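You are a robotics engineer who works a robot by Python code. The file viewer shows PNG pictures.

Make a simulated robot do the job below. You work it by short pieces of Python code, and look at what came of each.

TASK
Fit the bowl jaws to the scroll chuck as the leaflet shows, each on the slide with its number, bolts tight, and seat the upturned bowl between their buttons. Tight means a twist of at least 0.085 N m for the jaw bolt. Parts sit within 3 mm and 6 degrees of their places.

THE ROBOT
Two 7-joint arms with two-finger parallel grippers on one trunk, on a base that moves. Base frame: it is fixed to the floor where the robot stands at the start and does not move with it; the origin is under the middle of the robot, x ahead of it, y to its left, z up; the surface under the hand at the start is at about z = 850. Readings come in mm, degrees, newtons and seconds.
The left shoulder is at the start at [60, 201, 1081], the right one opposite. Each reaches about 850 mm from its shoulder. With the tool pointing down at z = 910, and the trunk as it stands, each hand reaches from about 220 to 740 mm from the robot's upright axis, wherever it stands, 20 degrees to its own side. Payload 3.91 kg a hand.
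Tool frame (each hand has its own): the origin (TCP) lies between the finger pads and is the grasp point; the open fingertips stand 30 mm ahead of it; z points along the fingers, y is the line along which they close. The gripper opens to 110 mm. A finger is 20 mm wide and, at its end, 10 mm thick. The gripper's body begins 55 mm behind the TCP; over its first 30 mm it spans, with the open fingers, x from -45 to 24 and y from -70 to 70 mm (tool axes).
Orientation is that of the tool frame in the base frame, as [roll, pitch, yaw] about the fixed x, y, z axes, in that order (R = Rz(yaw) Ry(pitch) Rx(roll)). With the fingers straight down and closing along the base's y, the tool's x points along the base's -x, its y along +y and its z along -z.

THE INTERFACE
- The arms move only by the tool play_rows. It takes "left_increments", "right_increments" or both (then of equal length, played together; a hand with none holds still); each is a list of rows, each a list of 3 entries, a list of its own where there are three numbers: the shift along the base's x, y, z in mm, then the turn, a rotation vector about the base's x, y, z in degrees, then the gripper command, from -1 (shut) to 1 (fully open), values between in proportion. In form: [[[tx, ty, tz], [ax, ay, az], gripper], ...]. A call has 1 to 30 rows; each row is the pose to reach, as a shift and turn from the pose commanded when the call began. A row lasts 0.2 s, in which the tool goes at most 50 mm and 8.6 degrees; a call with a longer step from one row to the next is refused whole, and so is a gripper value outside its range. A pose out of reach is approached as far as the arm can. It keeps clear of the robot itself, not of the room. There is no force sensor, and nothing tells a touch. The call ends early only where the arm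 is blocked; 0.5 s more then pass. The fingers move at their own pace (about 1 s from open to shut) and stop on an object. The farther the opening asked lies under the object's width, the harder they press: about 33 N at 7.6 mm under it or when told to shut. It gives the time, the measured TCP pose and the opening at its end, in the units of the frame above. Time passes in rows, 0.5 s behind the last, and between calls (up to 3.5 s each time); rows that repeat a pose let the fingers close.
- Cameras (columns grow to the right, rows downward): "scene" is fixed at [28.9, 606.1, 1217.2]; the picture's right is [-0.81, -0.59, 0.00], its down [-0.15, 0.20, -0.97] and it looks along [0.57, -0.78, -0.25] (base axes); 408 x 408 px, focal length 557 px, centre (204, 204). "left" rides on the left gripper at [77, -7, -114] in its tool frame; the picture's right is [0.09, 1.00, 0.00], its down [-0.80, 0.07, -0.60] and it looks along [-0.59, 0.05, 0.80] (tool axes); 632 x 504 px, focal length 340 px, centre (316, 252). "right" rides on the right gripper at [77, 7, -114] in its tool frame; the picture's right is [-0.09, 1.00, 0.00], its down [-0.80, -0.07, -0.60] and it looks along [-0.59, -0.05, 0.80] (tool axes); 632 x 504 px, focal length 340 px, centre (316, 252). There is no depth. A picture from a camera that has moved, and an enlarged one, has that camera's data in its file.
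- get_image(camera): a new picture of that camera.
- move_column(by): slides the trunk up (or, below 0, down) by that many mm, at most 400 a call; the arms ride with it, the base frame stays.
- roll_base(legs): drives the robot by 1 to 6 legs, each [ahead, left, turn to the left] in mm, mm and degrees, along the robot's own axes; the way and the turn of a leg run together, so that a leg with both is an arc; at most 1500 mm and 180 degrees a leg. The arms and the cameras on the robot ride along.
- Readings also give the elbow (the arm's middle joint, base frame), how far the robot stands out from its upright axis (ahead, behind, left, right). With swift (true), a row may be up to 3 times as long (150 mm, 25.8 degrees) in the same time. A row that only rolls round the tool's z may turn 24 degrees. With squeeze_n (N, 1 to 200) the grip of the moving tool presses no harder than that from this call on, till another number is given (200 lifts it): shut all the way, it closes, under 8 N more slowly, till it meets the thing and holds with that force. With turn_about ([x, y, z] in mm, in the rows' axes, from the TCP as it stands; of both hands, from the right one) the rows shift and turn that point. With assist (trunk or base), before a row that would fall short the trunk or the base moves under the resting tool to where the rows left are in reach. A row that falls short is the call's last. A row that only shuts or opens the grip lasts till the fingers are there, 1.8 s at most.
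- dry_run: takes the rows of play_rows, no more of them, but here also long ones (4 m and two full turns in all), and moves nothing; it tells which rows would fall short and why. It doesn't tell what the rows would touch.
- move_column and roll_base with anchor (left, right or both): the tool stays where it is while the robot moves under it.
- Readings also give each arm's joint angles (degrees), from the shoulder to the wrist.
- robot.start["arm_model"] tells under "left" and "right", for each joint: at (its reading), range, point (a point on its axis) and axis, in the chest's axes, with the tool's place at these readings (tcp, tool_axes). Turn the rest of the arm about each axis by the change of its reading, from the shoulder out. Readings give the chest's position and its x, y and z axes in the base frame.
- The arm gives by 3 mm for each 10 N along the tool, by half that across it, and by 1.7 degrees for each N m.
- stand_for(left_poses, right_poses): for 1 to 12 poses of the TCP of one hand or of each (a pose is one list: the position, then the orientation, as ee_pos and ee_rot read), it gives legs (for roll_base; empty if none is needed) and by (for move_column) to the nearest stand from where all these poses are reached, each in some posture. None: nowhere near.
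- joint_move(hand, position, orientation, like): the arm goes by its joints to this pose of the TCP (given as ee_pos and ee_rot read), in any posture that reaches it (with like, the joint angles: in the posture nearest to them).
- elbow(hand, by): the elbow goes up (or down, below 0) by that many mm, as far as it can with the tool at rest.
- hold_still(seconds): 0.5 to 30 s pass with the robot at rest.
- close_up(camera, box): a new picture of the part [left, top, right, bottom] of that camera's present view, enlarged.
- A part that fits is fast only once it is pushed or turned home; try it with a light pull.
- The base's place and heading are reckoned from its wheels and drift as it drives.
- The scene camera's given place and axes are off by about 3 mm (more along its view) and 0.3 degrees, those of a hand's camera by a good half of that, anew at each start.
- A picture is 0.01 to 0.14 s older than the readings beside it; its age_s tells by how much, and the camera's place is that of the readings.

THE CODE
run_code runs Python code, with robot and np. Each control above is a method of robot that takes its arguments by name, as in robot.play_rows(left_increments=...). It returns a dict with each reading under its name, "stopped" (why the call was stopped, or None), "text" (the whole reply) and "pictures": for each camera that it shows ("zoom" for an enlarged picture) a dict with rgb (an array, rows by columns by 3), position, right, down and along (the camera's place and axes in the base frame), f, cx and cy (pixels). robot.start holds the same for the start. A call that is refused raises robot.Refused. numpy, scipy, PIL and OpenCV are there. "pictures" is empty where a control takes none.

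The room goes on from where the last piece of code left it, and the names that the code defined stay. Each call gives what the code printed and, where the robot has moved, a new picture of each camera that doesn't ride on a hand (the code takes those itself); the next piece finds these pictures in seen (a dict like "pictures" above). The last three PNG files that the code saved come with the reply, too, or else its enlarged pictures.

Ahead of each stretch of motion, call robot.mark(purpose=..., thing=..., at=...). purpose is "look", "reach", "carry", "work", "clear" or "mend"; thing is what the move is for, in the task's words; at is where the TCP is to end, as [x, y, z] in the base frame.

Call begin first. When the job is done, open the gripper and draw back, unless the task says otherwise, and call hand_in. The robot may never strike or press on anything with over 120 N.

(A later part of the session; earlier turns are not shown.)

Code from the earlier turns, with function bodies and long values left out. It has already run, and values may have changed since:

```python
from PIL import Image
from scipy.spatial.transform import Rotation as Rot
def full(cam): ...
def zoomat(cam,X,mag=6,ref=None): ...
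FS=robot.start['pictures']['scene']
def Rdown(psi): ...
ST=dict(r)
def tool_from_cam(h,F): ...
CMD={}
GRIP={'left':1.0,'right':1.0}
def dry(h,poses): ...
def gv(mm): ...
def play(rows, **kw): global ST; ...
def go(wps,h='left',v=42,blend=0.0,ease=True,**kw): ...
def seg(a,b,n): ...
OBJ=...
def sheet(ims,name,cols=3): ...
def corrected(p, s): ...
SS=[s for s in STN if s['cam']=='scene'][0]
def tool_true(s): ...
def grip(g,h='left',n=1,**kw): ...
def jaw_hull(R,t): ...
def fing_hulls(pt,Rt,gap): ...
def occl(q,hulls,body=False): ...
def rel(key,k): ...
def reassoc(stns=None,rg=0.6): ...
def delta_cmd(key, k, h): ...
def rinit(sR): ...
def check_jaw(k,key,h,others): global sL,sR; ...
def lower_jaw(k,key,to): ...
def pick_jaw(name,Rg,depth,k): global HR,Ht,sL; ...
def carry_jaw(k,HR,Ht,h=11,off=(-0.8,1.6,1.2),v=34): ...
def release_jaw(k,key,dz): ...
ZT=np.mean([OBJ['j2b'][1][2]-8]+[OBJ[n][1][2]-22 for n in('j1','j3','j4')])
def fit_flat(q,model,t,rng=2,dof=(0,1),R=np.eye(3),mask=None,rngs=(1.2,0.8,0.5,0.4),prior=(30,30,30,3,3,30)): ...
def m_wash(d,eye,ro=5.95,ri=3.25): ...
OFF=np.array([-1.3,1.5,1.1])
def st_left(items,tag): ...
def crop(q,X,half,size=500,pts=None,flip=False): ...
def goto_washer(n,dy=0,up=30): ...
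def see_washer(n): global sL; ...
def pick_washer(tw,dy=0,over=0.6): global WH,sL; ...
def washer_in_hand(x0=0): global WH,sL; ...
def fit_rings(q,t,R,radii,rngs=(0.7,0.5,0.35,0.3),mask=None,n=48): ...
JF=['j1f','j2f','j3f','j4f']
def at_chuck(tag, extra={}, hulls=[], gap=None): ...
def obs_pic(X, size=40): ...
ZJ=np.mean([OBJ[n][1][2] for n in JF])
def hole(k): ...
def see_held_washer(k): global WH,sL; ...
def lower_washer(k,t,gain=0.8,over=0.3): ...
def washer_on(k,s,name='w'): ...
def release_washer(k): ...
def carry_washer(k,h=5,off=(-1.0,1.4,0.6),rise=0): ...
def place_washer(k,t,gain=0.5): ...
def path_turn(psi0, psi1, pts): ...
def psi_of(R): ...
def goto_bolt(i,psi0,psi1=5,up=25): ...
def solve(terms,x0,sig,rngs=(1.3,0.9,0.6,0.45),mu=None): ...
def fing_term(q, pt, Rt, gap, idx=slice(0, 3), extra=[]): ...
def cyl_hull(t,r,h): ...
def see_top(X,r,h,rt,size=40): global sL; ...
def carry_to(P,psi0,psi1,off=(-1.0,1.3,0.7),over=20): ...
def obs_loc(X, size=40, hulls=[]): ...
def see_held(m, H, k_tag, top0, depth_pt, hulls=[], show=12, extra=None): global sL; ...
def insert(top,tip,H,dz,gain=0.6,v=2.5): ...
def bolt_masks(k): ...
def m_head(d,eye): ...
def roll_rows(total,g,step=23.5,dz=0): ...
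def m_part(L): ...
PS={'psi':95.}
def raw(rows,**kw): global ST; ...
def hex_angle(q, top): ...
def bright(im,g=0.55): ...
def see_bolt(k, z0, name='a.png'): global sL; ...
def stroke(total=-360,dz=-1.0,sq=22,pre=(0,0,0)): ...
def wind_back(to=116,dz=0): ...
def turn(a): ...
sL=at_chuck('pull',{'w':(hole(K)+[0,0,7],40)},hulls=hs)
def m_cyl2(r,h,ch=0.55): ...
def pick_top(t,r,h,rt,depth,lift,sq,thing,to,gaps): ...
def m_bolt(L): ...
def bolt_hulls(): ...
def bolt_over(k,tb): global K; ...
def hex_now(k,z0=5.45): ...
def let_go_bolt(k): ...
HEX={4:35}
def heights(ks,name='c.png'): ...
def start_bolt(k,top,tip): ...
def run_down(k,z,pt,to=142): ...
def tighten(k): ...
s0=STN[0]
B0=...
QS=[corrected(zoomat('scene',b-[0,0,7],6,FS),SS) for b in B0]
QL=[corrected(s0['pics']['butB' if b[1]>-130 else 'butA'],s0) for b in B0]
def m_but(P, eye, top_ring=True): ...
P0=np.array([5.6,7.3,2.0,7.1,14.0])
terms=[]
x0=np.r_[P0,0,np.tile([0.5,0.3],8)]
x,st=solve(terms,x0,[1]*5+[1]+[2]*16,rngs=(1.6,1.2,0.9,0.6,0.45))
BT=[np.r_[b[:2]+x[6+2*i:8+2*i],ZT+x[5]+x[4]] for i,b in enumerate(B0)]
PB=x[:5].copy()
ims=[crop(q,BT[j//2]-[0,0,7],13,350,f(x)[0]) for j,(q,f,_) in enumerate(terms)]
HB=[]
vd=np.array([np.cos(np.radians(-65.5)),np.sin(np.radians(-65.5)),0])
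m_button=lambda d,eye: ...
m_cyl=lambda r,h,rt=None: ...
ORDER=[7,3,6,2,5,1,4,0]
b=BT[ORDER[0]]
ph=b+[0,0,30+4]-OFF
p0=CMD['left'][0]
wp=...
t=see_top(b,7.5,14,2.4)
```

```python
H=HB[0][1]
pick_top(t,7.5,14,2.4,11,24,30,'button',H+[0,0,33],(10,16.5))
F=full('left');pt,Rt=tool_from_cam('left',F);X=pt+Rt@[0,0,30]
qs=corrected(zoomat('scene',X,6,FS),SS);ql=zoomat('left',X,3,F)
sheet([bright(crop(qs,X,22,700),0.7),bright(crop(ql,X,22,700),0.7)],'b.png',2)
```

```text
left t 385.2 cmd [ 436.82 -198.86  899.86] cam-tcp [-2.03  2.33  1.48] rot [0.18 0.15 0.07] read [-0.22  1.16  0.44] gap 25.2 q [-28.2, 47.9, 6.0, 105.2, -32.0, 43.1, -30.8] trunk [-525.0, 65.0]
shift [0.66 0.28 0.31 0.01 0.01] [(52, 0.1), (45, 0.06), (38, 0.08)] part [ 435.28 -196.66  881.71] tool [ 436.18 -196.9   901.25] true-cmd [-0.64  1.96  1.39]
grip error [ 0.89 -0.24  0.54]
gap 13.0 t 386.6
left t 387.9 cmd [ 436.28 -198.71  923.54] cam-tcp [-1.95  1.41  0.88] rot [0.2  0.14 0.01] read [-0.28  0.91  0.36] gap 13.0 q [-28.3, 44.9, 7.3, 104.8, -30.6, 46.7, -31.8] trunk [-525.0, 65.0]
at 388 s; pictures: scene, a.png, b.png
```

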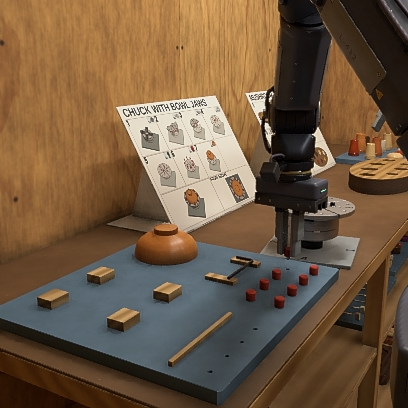

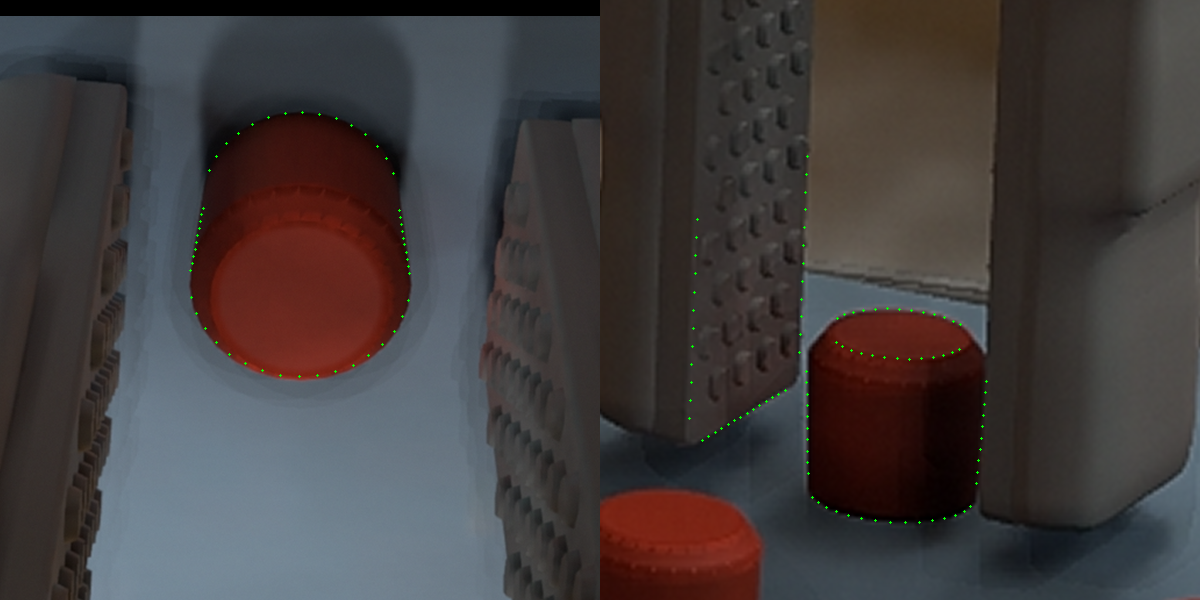

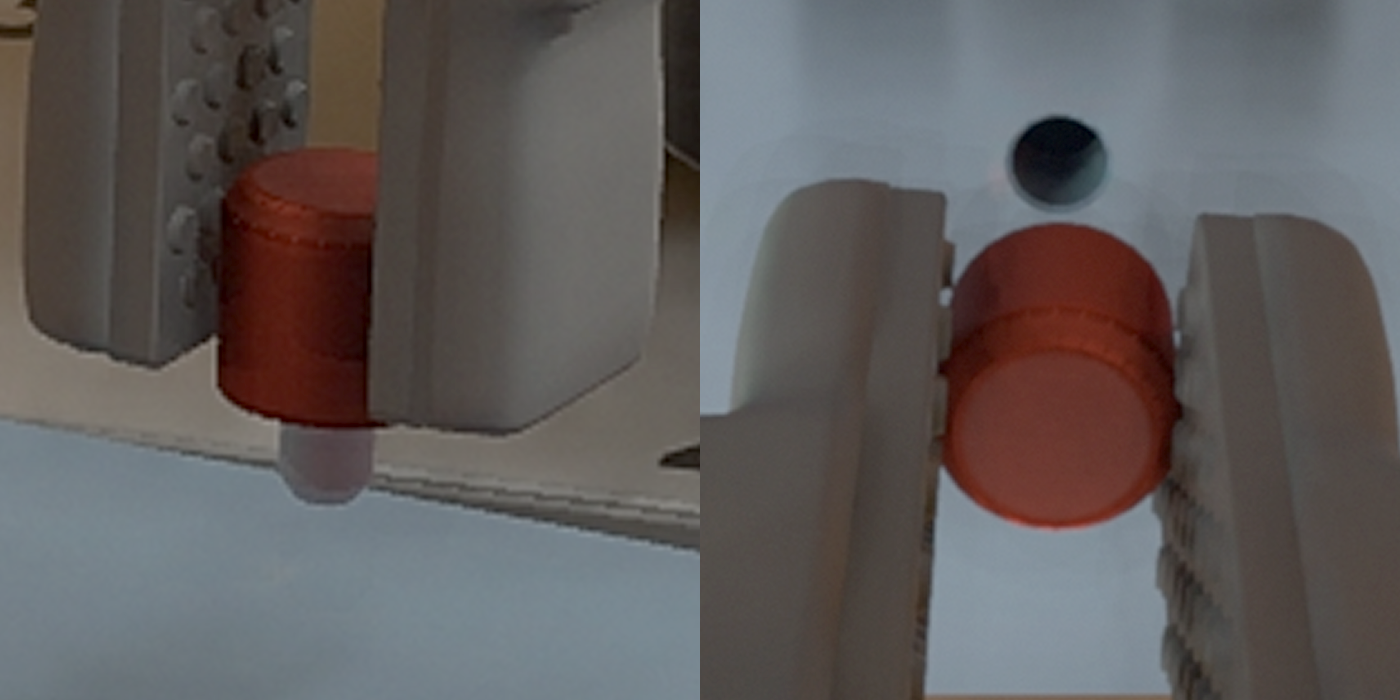

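```python
LS=7.4
def m_held(d,eye):
    X,Tn=m_but(PB,eye);e=np.r_[eye[:2],0]/np.hypot(*eye[:2]);n=np.array([-e[1],e[0],0]);el=np.degrees(np.arctan2(eye[2],np.hypot(*eye[:2])));X=[X];Tn=[Tn]
    z0=PB[0]*0+14.07+6.3*np.tan(np.radians(el))+0.3
    if z0<14.07+LS-2.6:
        for s in(1,-1):
            c=seg(s*3.0*n+[0,0,-z0],s*3.0*n+[0,0,-14.07-LS+1.9],6);X.append(c[0]);Tn.append(c[1])
    return np.vstack(X),np.vstack(Tn)
PLACED=[]
def part_hulls(): return bolt_hulls()+[cyl_hull(h+[0,0,14.2],7.7,14.2) for h in PLACED]
OFC=np.array([-1.1,1.4,0.8])
def carry_but(H,top0,hover=2.5,inhand=(0,0)):
    p0,R0_=CMD['left'];p=H+[0,0,hover+LS+14.07+top0]-OFC-np.r_[inhand,0];c=OBJ['chuck'][1];d=(p-p0)[:2];L=np.linalg.norm(d);d/=L
    s=next(s for s in np.arange(0,L,1.) if np.linalg.norm(p0[:2]+s*d-c[:2])<118)
    zc=1010
    go([(np.r_[p0[:2]+s*d,zc],R0_,None,40),(np.r_[p[:2],zc],R0_,None,40),(p+[0,0,6],R0_,None,14),(p,R0_,None,5)],blend=0.8)
carry_but(H,19.2)
top,tip=see_held(m_held,H,'but',19.2,14.07+LS,hulls=part_hulls(),show=15)
```

```text
left t 390.8 cmd [ 509.38 -410.89  983.75] cam-tcp [-1.5   1.92  1.54] rot [0.21 0.14 0.05] read [-1.08  2.29  0.15] gap 13.0 q [-43.2, 72.3, 11.6, 46.6, -24.7, 78.6, -33.2] trunk [-525.0, 65.0]
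at but N 370 rms 0.172 true [ 508.46 -408.59  984.21] true-cmd [-0.91  2.29  0.46] [-0.14  0.18  0.03]
fit [-0.14  0.39  0.73 -0.11 -0.06] [(23, 0.19), (46, 0.12), (36, 0.12)] in hand [ 0.39 -0.14 18.47] top-H [-0.01  1.24 24.36] tip-H [0.01 1.19 2.89] gap 13.0
at 391 s; pictures: scene, a.png
```

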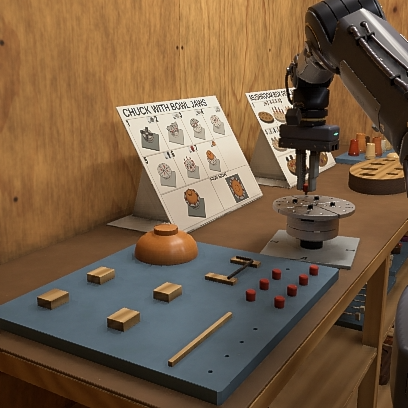

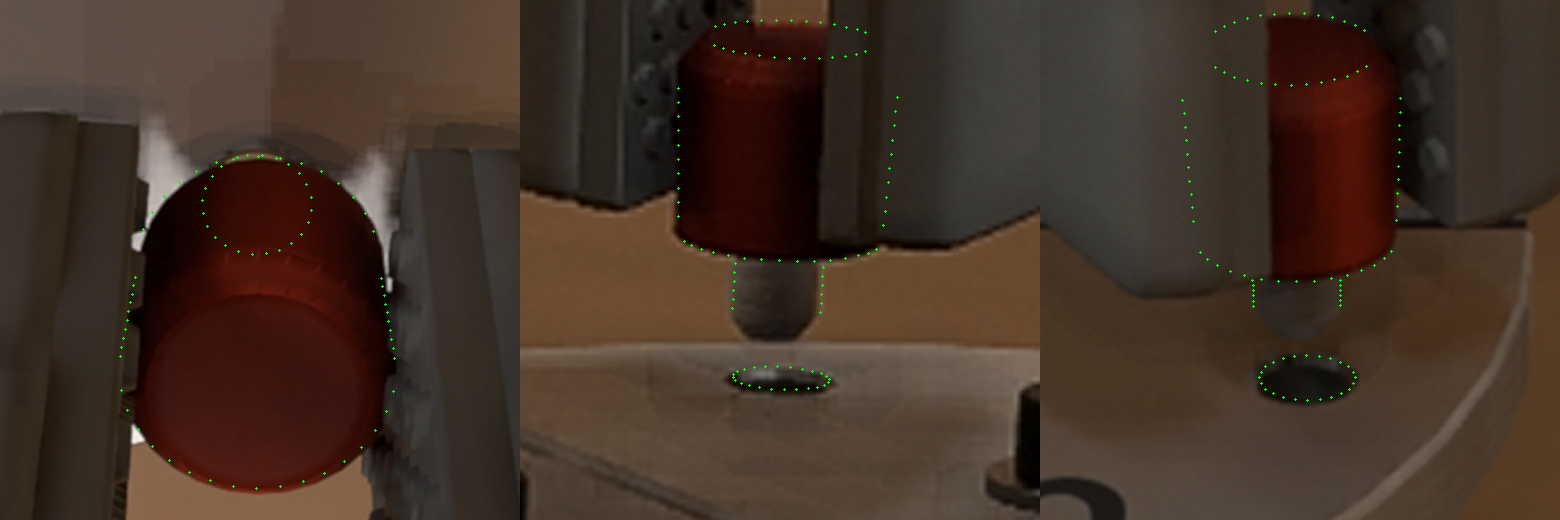

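```python
robot.mark(purpose='work',thing='button',at=(H+[0,0,14.07+18.5]).tolist())
insert(top,tip,H,tip[2]-H[2]+LS+1.5,gain=0.7,v=3)
m_seat=lambda d,eye:m_but(PB,eye)
top,tip=see_held(m_seat,H,'but',18.5,14.07,hulls=part_hulls(),show=15)
```

```text
left t 392.1 cmd [ 509.38 -411.73  971.96] cam-tcp [-2.3   1.86  6.53] rot [0.21 0.21 0.  ] read [-0.58  1.03  6.04] gap 13.0 q [-43.2, 73.0, 11.5, 46.5, -24.8, 78.0, -33.2] trunk [-525.0, 65.0]
at but N 348 rms 0.174 true [ 508.2  -409.81  977.71] true-cmd [-1.18  1.92  5.74] [-0.09  0.22  0.03]
fit [-0.19  0.39  0.09 -0.37 -0.13] [(23, 0.15), (34, 0.07), (29, 0.1)] in hand [ 0.39 -0.19 18.41] top-H [-0.35  0.04 17.91] tip-H [-0.32 -0.05  3.84] gap 13.0
at 392 s; pictures: scene, a.png
```

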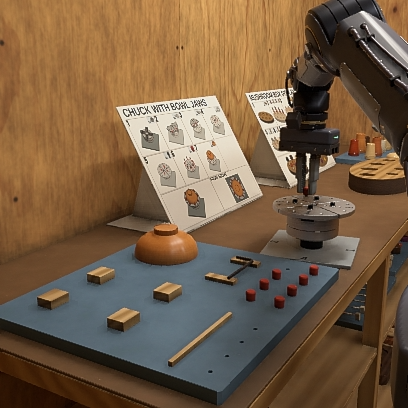

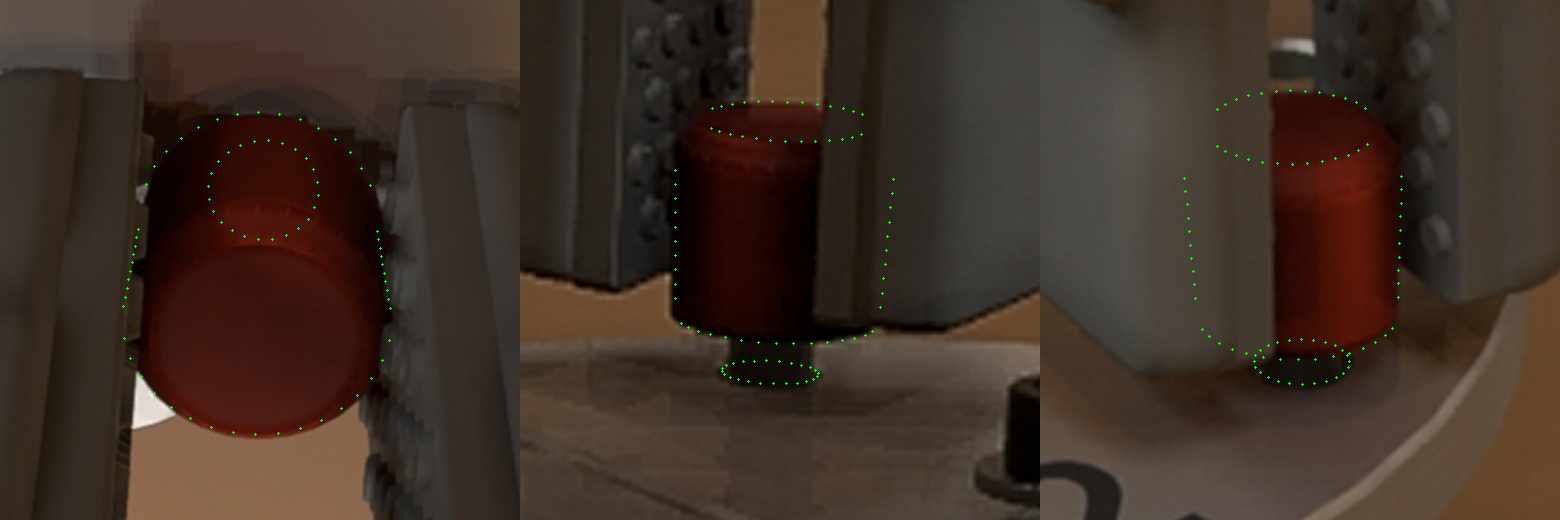

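```python
ims=[]
for box in([140,140,208,208],[165,135,233,203]):
    z=robot.close_up(camera='scene',box=box)['pictures']['zoom'];ims.append(Image.fromarray(np.asarray(z['rgb']).astype('uint8')).resize((800,800),Image.LANCZOS))
sheet(ims,'b.png',2)
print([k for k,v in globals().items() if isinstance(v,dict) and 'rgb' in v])
print(ST['text'])
```

```text
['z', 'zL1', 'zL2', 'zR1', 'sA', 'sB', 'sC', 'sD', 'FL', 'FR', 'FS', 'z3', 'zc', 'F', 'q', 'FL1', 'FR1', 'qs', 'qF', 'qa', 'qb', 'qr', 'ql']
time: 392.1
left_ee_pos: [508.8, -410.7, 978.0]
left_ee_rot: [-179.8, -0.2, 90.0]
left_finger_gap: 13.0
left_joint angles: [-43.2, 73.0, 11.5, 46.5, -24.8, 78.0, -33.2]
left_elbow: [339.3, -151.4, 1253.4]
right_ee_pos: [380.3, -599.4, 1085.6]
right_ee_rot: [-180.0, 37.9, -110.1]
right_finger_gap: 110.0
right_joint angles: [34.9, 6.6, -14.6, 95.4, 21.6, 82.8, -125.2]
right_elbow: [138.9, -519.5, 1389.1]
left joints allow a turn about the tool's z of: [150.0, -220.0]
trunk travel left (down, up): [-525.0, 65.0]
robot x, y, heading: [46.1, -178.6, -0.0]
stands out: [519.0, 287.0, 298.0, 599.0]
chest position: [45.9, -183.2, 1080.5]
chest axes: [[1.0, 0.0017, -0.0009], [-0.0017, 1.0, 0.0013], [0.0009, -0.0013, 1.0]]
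at 392 s; pictures: b.png
```

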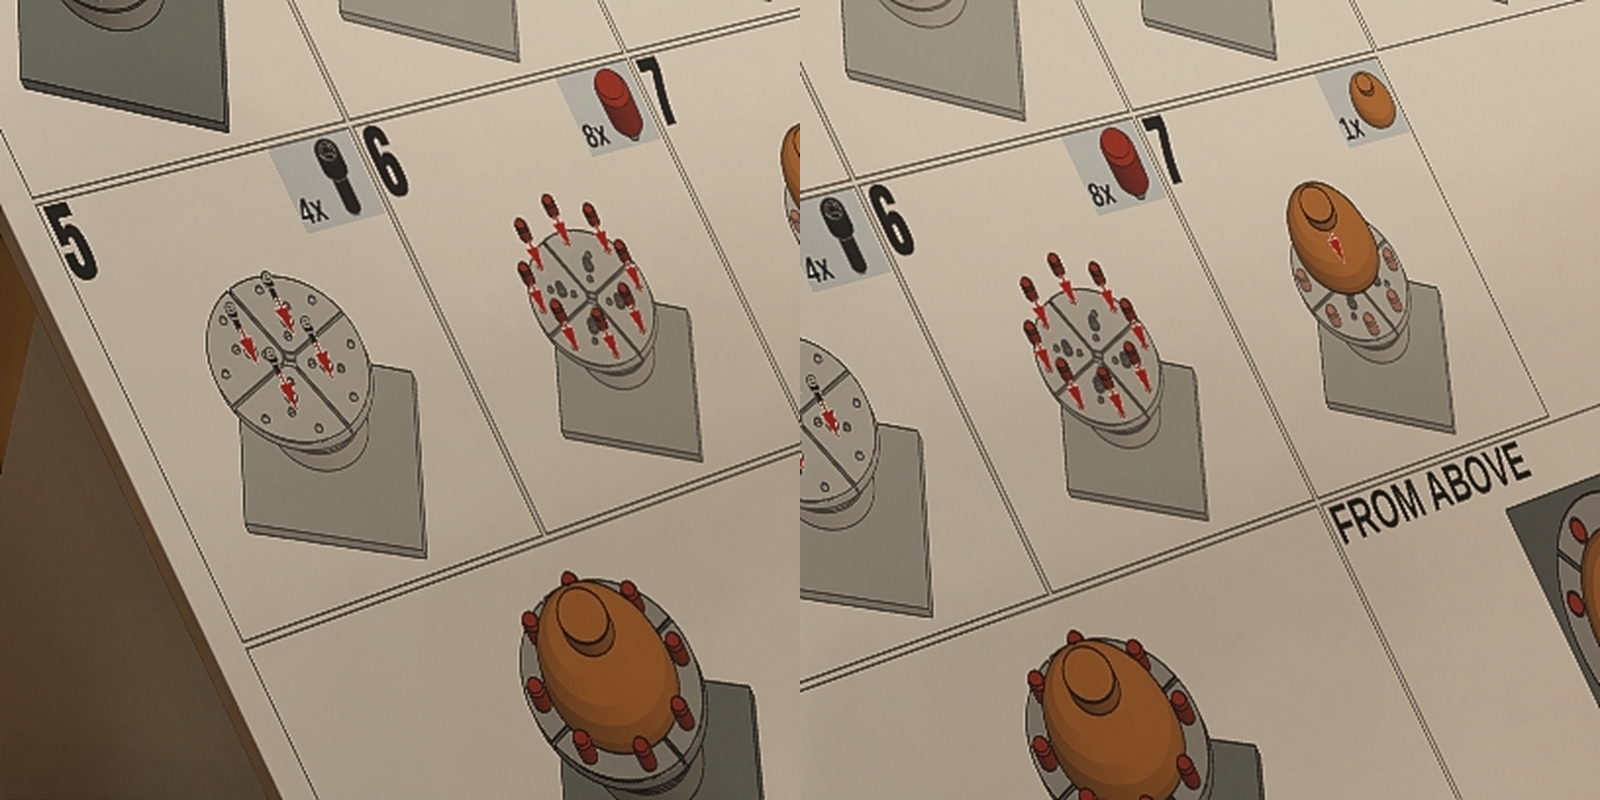

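```python
p0,R0_=CMD['left']
go([(p0-[0,0,4],R0_,None,2)])
top,tip=see_held(m_seat,H,'but',18.5,14.07,hulls=part_hulls(),show=15)
```

```text
left t 393.2 cmd [ 509.38 -411.73  967.96] cam-tcp [-2.42  1.78  4.81] rot [ 0.22  0.27 -0.  ] read [-1.38  1.73  6.14] gap 13.0 q [-43.1, 73.3, 11.4, 46.6, -24.8, 77.6, -33.1] trunk [-525.0, 65.0]
at but N 339 rms 0.179 true [ 508.45 -409.96  973.42] true-cmd [-0.92  1.77  5.46] [0.05 0.31 0.  ]
fit [-0.17  0.45  0.29 -0.26  0.06] [(22, 0.1), (33, 0.15), (29, 0.1)] in hand [ 0.45 -0.17 18.21] top-H [-0.09 -0.01 13.83] tip-H [-0.11 -0.07 -0.24] gap 13.0
at 393 s; pictures: scene, a.png
```

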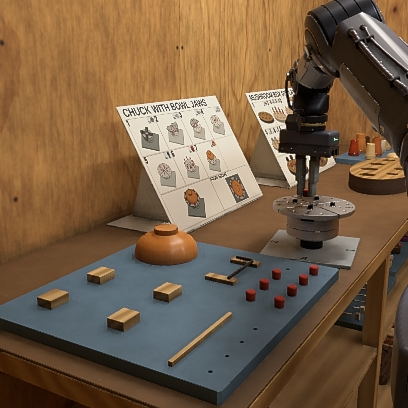

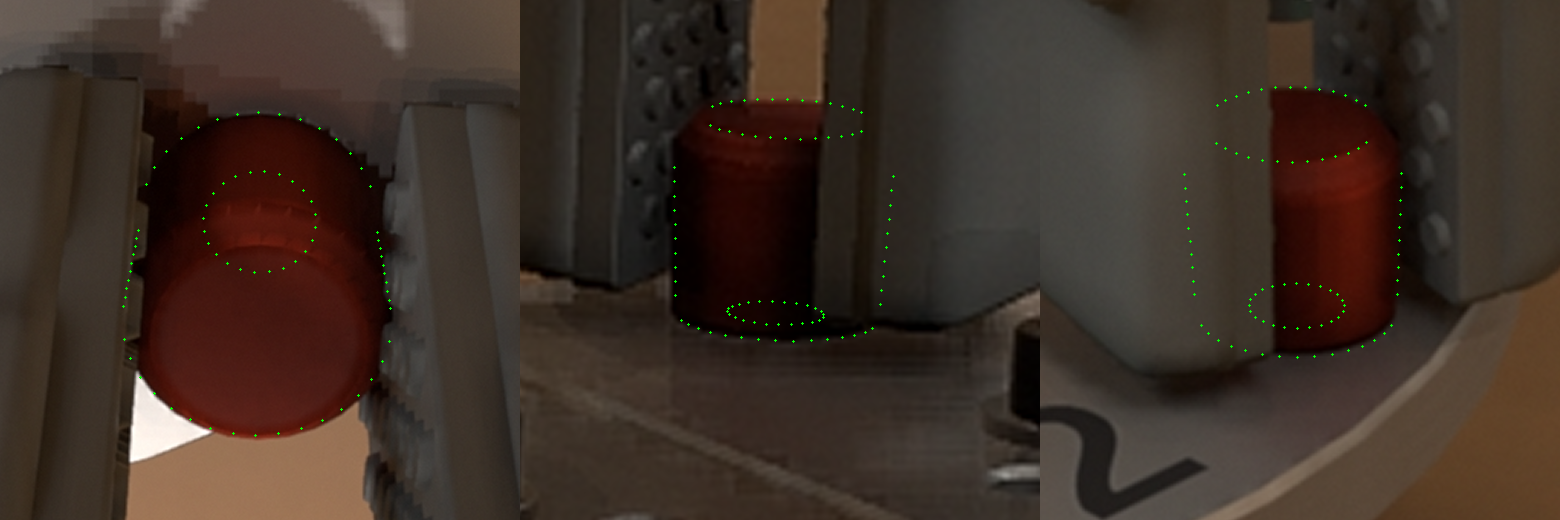

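```python
p0,R0_=CMD['left']
go([(p0+[0,0,6.3],R0_,None,4)])
top,tip=see_held(m_seat,H,'but',18.3,14.07,hulls=part_hulls(),show=15)
```

```text
left t 394.1 cmd [ 509.38 -411.73  974.26] cam-tcp [-2.35  1.78 -1.44] rot [ 0.32  0.38 -0.02] read [-1.28  1.73 -0.16] gap 13.0 q [-43.1, 73.2, 11.4, 46.7, -24.7, 77.7, -33.1] trunk [-525.0, 65.0]
at but N 342 rms 0.174 true [ 508.49 -409.94  973.54] true-cmd [-0.88  1.8  -0.73] [0.06 0.35 0.02]
fit [-0.19  0.45 -0.07 -0.41  0.19] [(23, 0.13), (34, 0.08), (29, 0.05)] in hand [ 0.45 -0.19 18.37] top-H [-0.09  0.02 13.79] tip-H [-0.14 -0.08 -0.28] gap 13.0
at 394 s; pictures: scene, a.png
```

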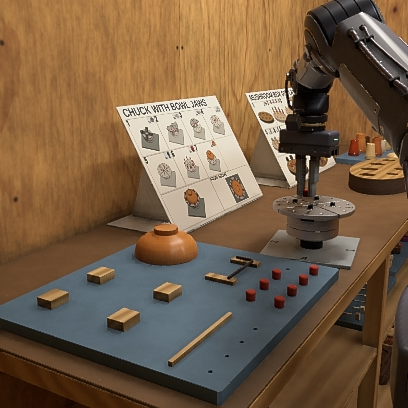

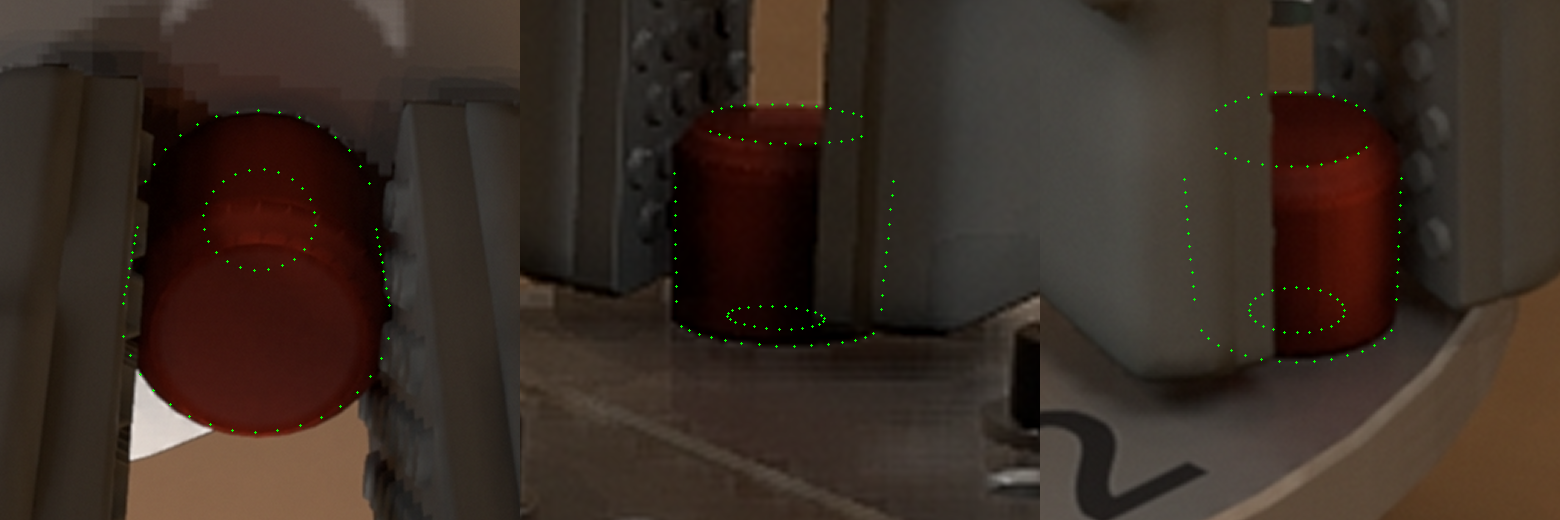

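```python
OFT=np.array([-1.1,2.1,1.2]);OFC=np.array([-1.0,2.0,0.6]);Rw=Rdown(-90);CC=OBJ['chuck'][1]
def leave_ring(a,b,rad):
    d=(b-a)[:2];L=np.linalg.norm(d);d=d/L
    return next(a[:2]+s*d for s in np.arange(L,-1,-1.) if np.linalg.norm(a[:2]+s*d-CC[:2])<rad)
def fetch(j):
    # lets go of the seated button, takes button j and brings it over its hole
    global H,top,tip,top0
    b=BT[ORDER[j]];H=HB[j][1];p0=CMD['left'][0]
    robot.mark(purpose='clear',thing='button',at=(p0+[0,0,28]).tolist())
    grip(gv(26))
    robot.mark(purpose='reach',thing='button',at=(b+[0,0,19]).tolist())
    pg=b+[0,0,19.2]-OFT;e=leave_ring(p0,pg,112)
    go([(p0+[0,0,16],Rw,None,14),(np.r_[p0[:2],1003],Rw,None,26),(np.r_[e,1003],Rw,None,42),(pg+[0,0,34],Rw,None,42),(pg+[0,0,12],Rw,None,16),(pg,Rw,None,7)],blend=0.7)
    t=see_top(b,7.5,14,2.4);e=tool_true(sL)[0]-t-[0,0,19.2];print('grip error',e)
    assert np.abs(e).max()<3
    if abs(e[0])>1.2 or abs(e[1])>1.8 or abs(e[2])>1.0:
        play({'left':[(CMD['left'][0]-0.6*e,Rw,GRIP['left'])]});e=e*0.3
    grip(-1,squeeze_n=30);assert 12<ST['left_finger_gap']<14.5
    top0=18.6+e[2]
    robot.mark(purpose='carry',thing='button',at=(H+[0,0,14.07+top0]).tolist())
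    p0=CMD['left'][0];p=H+[0,0,2.7+LS+14.07+top0]-OFC+[0,e[1],0];e=leave_ring(p,p0,120)
    go([(p0+[0,0,12],Rw,None,7),(p0+[0,0,32],Rw,None,20),(np.r_[e,1010],Rw,None,40),(np.r_[p[:2],1010],Rw,None,40),(p+[0,0,6],Rw,None,14),(p,Rw,None,5)],blend=0.7)
    top,tip=see_held(m_held,H,'but',top0,14.07+LS,hulls=part_hulls(),show=15)
PLACED.append(H.copy())
fetch(1)
```

```text
gap 26.2 t 395.1
left t 398.0 cmd [ 390.72 -203.3   899.71] cam-tcp [-1.59  1.28  0.85] rot [-0.06  0.17 -0.02] read [-0.92  2.9   0.99] gap 26.2 q [-32.7, 45.4, 5.6, 112.9, -32.5, 39.0, -24.5] trunk [-525.0, 65.0]
shift [ 0.49  0.3  -0.31 -0.06 -0.02] [(51, 0.09), (55, 0.05), (37, 0.09)] part [ 389.56 -201.22  881.71] tool [ 389.9  -201.29  900.4 ] true-cmd [-0.82  2.02  0.69]
grip error [ 0.33 -0.07 -0.51]
gap 13.2 t 398.8
left t 402.1 cmd [ 460.6  -424.83  983.04] cam-tcp [-1.46  1.42  0.73] rot [-0.    0.21 -0.03] read [-2.3   1.73  1.06] gap 13.3 q [-46.6, 68.9, 12.2, 55.5, -24.2, 74.4, -27.1] trunk [-525.0, 65.0]
at but N 244 rms 0.167 true [ 459.43 -423.46  983.2 ] true-cmd [-1.16  1.37  0.15] [0.21 0.26 0.05]
fit [ 0.2   1.23 -0.65 -0.55  0.76] [(23, 0.18), (50, 0.08), (38, 0.05)] in hand [ 1.23  0.21 18.74] top-H [-0.04  0.59 23.07] tip-H [-0.33  0.39  1.61] gap 13.3
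at 402 s; pictures: scene, a.png
```

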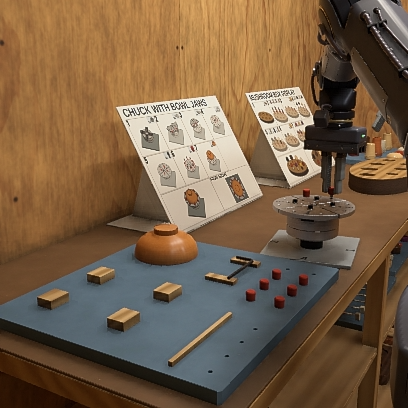

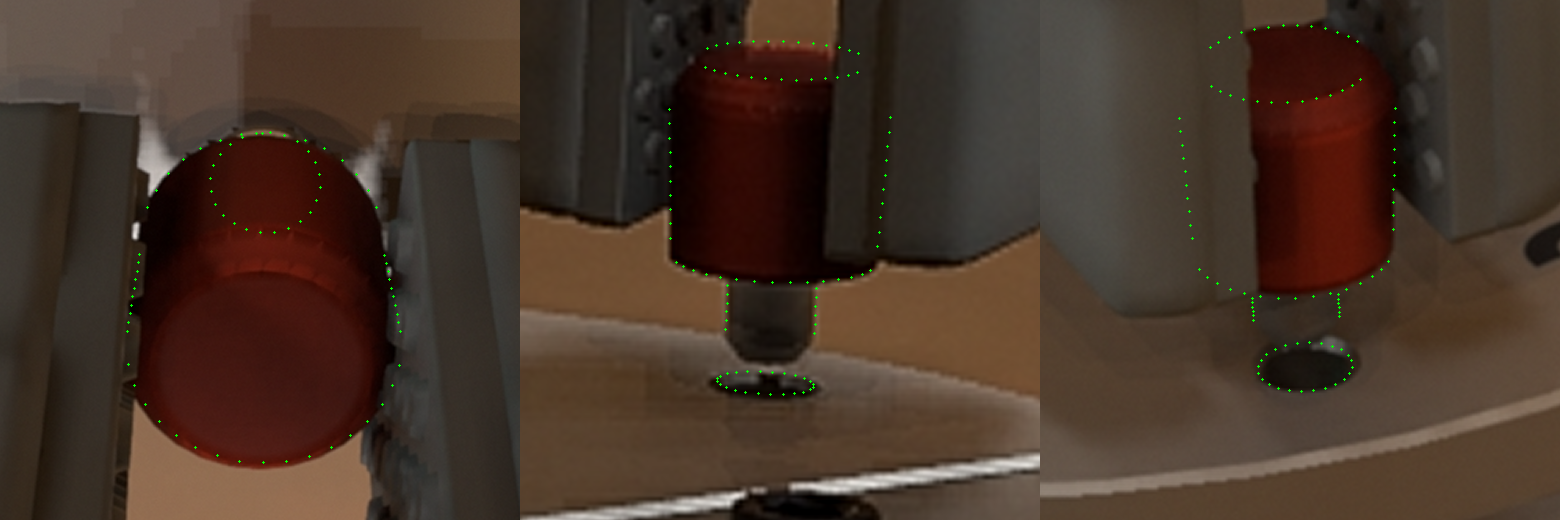

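```python
def press(over=6.2):
    global top,tip
    robot.mark(purpose='work',thing='button',at=(H+[0,0,14.07+top0]).tolist())
    assert np.hypot(*(tip-H)[:2])<2.5 and tip[2]-H[2]>0.3
    e=(0.7*tip+0.3*top)-H;p0,R0_=CMD['left'];p1=p0-0.7*np.r_[e[:2],0];h=tip[2]-H[2]
    go([(p1-[0,0,h],R0_,None,2),(p1-[0,0,h+LS+over],R0_,None,3.2)])
    top,tip=see_held(m_seat,H,'but',top0,14.07,hulls=part_hulls(),show=15)
    return tip[2]-H[2]
def ease():
    pt=tool_true(sL)[0];p0,R0_=CMD['left'];d=pt[2]-p0[2]-0.6
    go([(p0+[0,0,d+1.0],R0_,None,4)]);PLACED.append(H.copy())
h=press()
if h<0.15: ease()
```

```text
left t 403.8 cmd [ 460.77 -425.14  967.84] cam-tcp [-1.21  1.32  7.02] rot [-0.11 -0.02  0.01] read [-1.67  2.04  6.86] gap 13.3 q [-46.4, 69.7, 12.0, 55.8, -24.3, 73.1, -27.0] trunk [-525.0, 65.0]
at but N 244 rms 0.158 true [ 459.64 -423.83  974.05] true-cmd [-1.12  1.31  6.22] [-0.05  0.14  0.09]
fit [ 0.17  1.21 -0.7  -0.51  0.13] [(22, 0.24), (38, 0.08), (32, 0.11)] in hand [ 1.21  0.17 18.79] top-H [ 0.17  0.12 13.88] tip-H [ 0.14 -0.   -0.19] gap 13.3
left t 404.8 cmd [ 460.77 -425.14  974.45] cam-tcp [-1.36  1.22  0.73] rot [0.14 0.28 0.05] read [-1.47  1.94  0.25] gap 13.3 q [-46.5, 69.7, 12.0, 55.6, -24.2, 73.5, -27.0] trunk [-525.0, 65.0]
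at 405 s; pictures: scene, a.png
```

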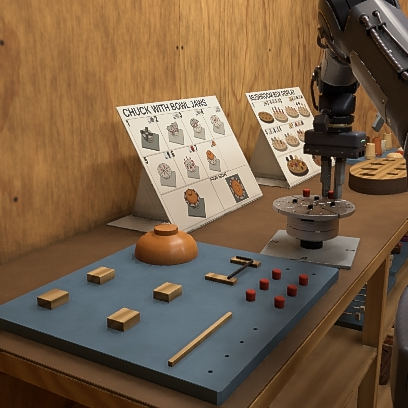

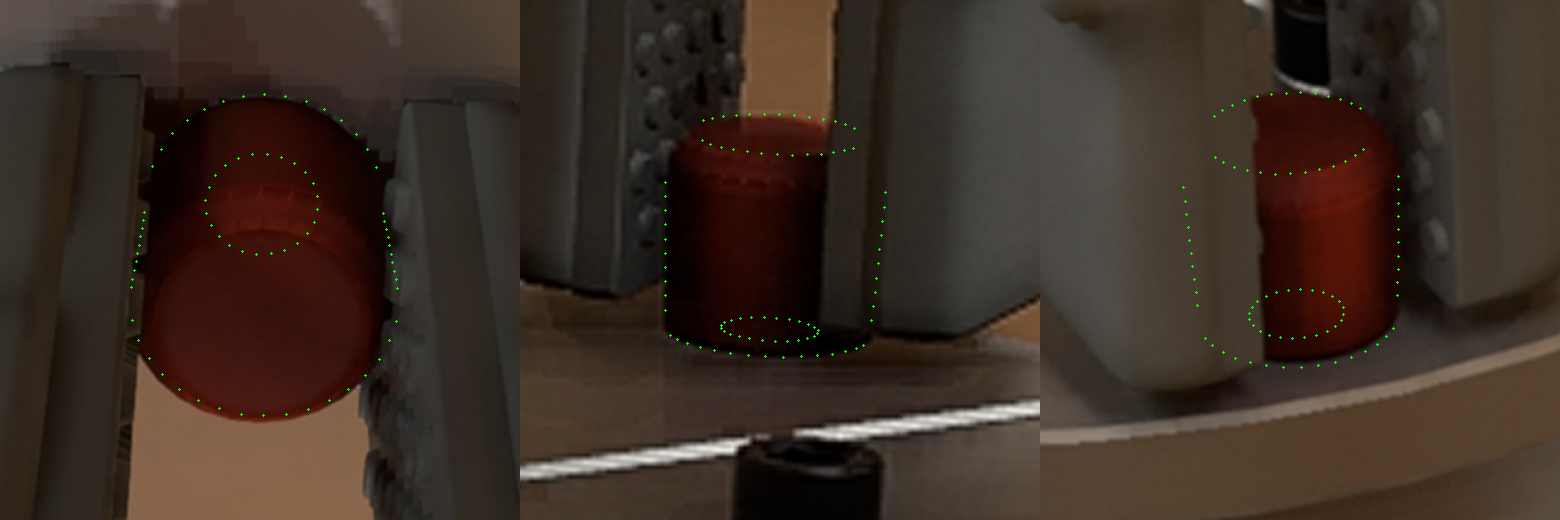

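```python
import shutil
fetch(2);shutil.copy('a.png','b.png')
h=press()
if h<0.15: ease()
```

```text
gap 26.1 t 405.6
left t 408.7 cmd [ 431.92 -151.28  899.71] cam-tcp [-1.95  1.62  0.71] rot [ 0.22 -0.11  0.04] read [-1.42  0.78  0.19] gap 26.1 q [-24.1, 43.1, 4.3, 111.5, -33.7, 40.1, -33.8] trunk [-525.0, 65.0]
shift [0.34 0.03 0.06 0.02 0.14] [(52, 0.09), (45, 0.05), (35, 0.07)] part [ 430.84 -149.04  881.71] tool [ 430.74 -149.86  900.57] true-cmd [-1.18  1.42  0.86]
grip error [-0.1  -0.82 -0.34]
gap 13.4 t 409.7
left t 412.8 cmd [ 534.1  -368.43  983.21] cam-tcp [-1.9   1.65  0.28] rot [ 0.46 -0.05 -0.01] read [-1.1   1.63  1.19] gap 13.4 q [-38.8, 68.6, 10.8, 51.7, -25.3, 76.4, -36.4] trunk [-525.0, 65.0]
at but N 430 rms 0.152 true [ 532.43 -367.2   983.06] true-cmd [-1.66  1.23 -0.16] [ 0.29 -0.07 -0.04]
fit [-0.08  0.93 -0.34  0.31 -0.07] [(23, 0.11), (47, 0.18), (36, 0.15)] in hand [ 0.93 -0.08 18.6 ] top-H [-0.72 -0.57 23.08] tip-H [-0.7  -0.46  1.61] gap 13.4
left t 414.5 cmd [ 534.59 -368.09  968.  ] cam-tcp [-0.94  1.06  6.21] rot [0.29 0.02 0.06] read [-1.19  0.69  7.4 ] gap 13.2 q [-38.5, 69.5, 10.7, 51.8, -25.4, 75.4, -36.6] trunk [-525.0, 65.0]
at but N 387 rms 0.146 true [ 533.06 -367.15  973.94] true-cmd [-1.53  0.94  5.94] [ 0.18  0.01 -0.02]
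fit [-0.16  0.81 -0.33  2.13  0.11] [(23, 0.08), (34, 0.14), (29, 0.14)] in hand [ 0.81 -0.16 18.59] top-H [-0.2  -0.67 13.97] tip-H [-0.23 -0.15 -0.09] gap 13.2
left t 415.4 cmd [ 534.59 -368.09  974.34] cam-tcp [-1.5   0.97  0.42] rot [ 0.39  0.04 -0.03] read [-1.19  0.69  1.06] gap 13.3 q [-38.6, 69.3, 10.7, 52.0, -25.4, 75.4, -36.4] trunk [-525.0, 65.0]
at 415 s; pictures: scene, b.png, a.png
```

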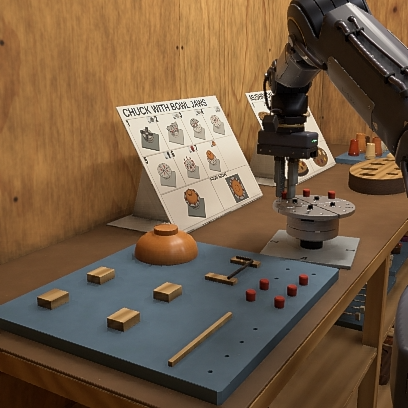

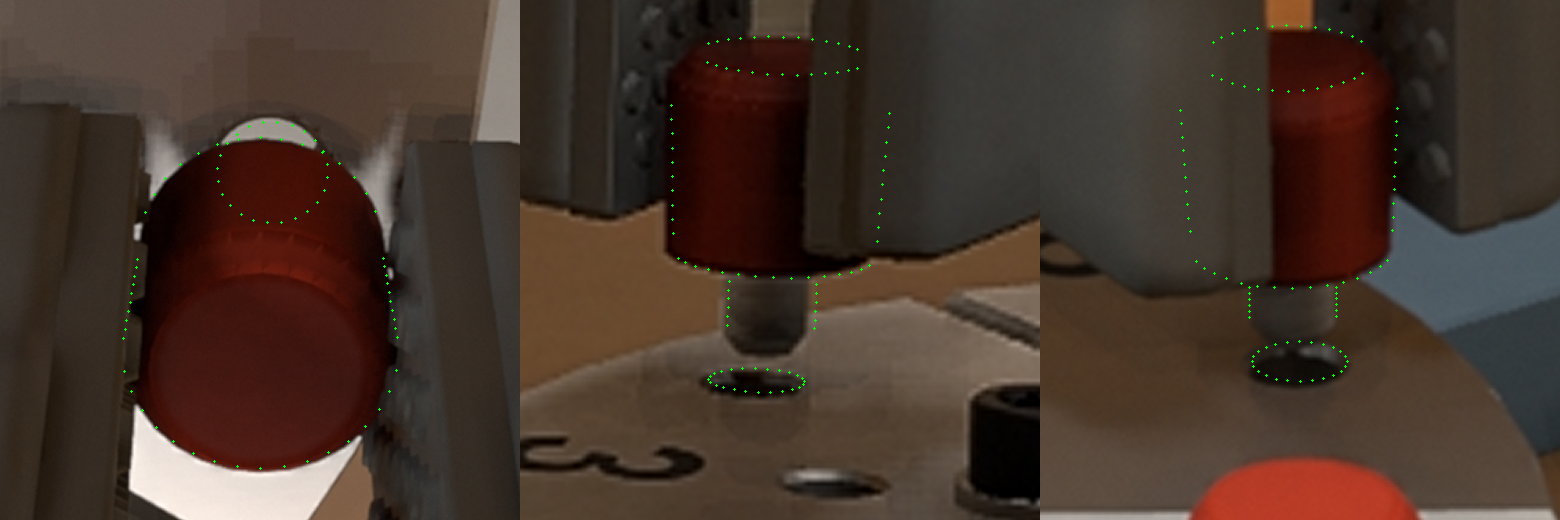

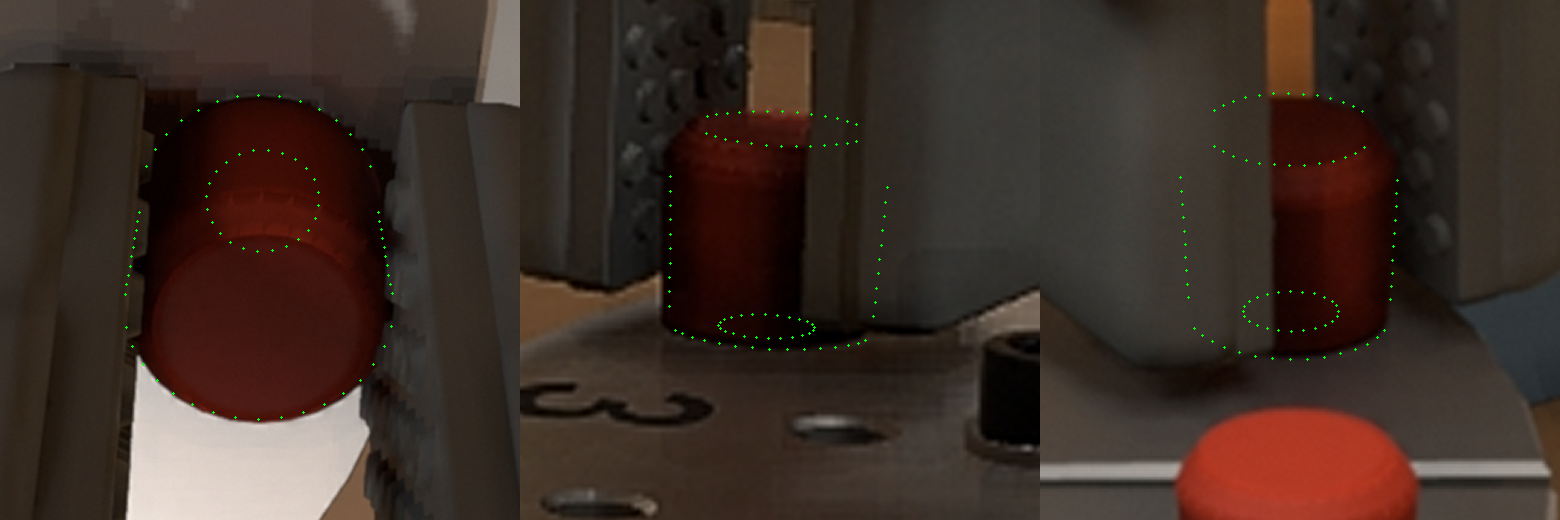

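```python
def check_but(Hs,name='c.png',hulls=[]):
    ims=[]
    for Hh in Hs:
        t0=Hh+[0,0,14.0];oth=[h for h in part_hulls() if np.linalg.norm((h.mean(0)-Hh)[:2])>5]+hulls
        qs=corrected(zoomat('scene',t0-[0,0,7],6,FS),SS);qr=obs_loc(t0-[0,0,7],45,part_hulls()+hulls)
        def term(qq):
            X,Tn=m_but(PB,qq['position']-t0);near=[h for h in oth if (h.mean(0)-t0)@qq['along']<0]
            def f(x):
                R=Rot.from_rotvec([x[3],x[4],0],degrees=True).as_matrix();return (X+[0,0,14])@R.T+Hh+x[:3],Tn@R.T
            return (qq,f,occl(qq,near))
        terms=[term(qs),term(qr)];x,st=solve(terms,np.zeros(5),[.3,.3,1,2,2]);print('button',Hh[:2],'off',x,st)
        ims+=[bright(crop(qq,t0-[0,0,7],14,380,f(x)[0],i==1),0.7) for i,(qq,f,_) in enumerate(terms)]
    sheet(ims,name,4)
fetch(3);shutil.copy('a.png','b.png')
check_but(PLACED)
h=press()
if h<0.15: ease()
```

```text
gap 26.5 t 416.3
left t 419.4 cmd [ 386.21 -155.73  899.71] cam-tcp [-0.75  1.35  0.83] rot [ 0.06 -0.15  0.05] read [ 0.09 -0.37  0.69] gap 26.5 q [-28.5, 40.5, 3.9, 119.3, -34.7, 36.1, -27.3] trunk [-525.0, 65.0]
shift [ 0.07 -0.49  0.06 -0.09 -0.  ] [(51, 0.08), (49, 0.04), (38, 0.14)] part [ 385.02 -153.63  881.71] tool [ 385.42 -155.14  900.71] true-cmd [-0.79  0.59  1.  ]
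grip error [ 0.4  -1.51 -0.2 ]
gap 13.1 t 420.1
left t 423.3 cmd [ 416.37 -401.97  983.35] cam-tcp [-0.95  2.6   1.38] rot [ 0.06 -0.1   0.09] read [-0.77  1.67  1.55] gap 13.1 q [-47.5, 61.4, 12.6, 70.5, -24.3, 67.8, -21.8] trunk [-525.0, 65.0]
at but N 304 rms 0.138 true [ 415.83 -400.15  983.98] true-cmd [-0.54  1.82  0.63] [ 0.16 -0.06  0.06]
fit [ 0.21  1.77  0.71 -0.44  1.84] [(22, 0.04), (49, 0.11), (44, 0.12)] in hand [ 1.77  0.22 17.69] top-H [ 0.69  0.12 24.91] tip-H [ 0.   -0.04  3.45] gap 13.1
button [ 508.28 -409.49] off [ 0.02  0.28 -0.12 -0.53 -0.2 ] [(61, 0.05), (58, 0.09)]
button [ 459.6  -422.76] off [ 0.12  0.14 -0.04 -0.37 -0.01] [(61, 0.08), (58, 0.14)]
button [ 533.1  -365.61] off [ 0.03  0.4  -0.06  1.64  0.19] [(61, 0.07), (59, 0.15)]
left t 425.0 cmd [ 416.22 -401.97  966.3 ] cam-tcp [-0.6   1.93  7.75] rot [-0.08 -0.27  0.13] read [-1.52  2.87  7.1 ] gap 13.1 q [-47.4, 62.2, 12.3, 71.2, -24.7, 66.1, -21.5] trunk [-525.0, 65.0]
at but N 294 rms 0.15 true [ 415.74 -400.14  972.92] true-cmd [-0.48  1.83  6.62] [-0.07 -0.21  0.05]
fit [ 0.02  0.4   0.02  6.04 -0.12] [(21, 0.06), (36, 0.21), (27, 0.15)] in hand [ 0.4   0.02 18.38] top-H [ 0.47 -1.3  13.16] tip-H [ 0.5   0.18 -0.84] gap 13.1
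left t 425.9 cmd [ 416.22 -401.97  973.32] cam-tcp [-0.26  1.82 -0.54] rot [ 0.17 -0.06  0.11] read [-1.42  2.77  0.08] gap 13.1 q [-47.4, 62.3, 12.3, 70.9, -24.6, 66.6, -21.6] trunk [-525.0, 65.0]
at 426 s; pictures: scene, b.png, c.png, a.png
```

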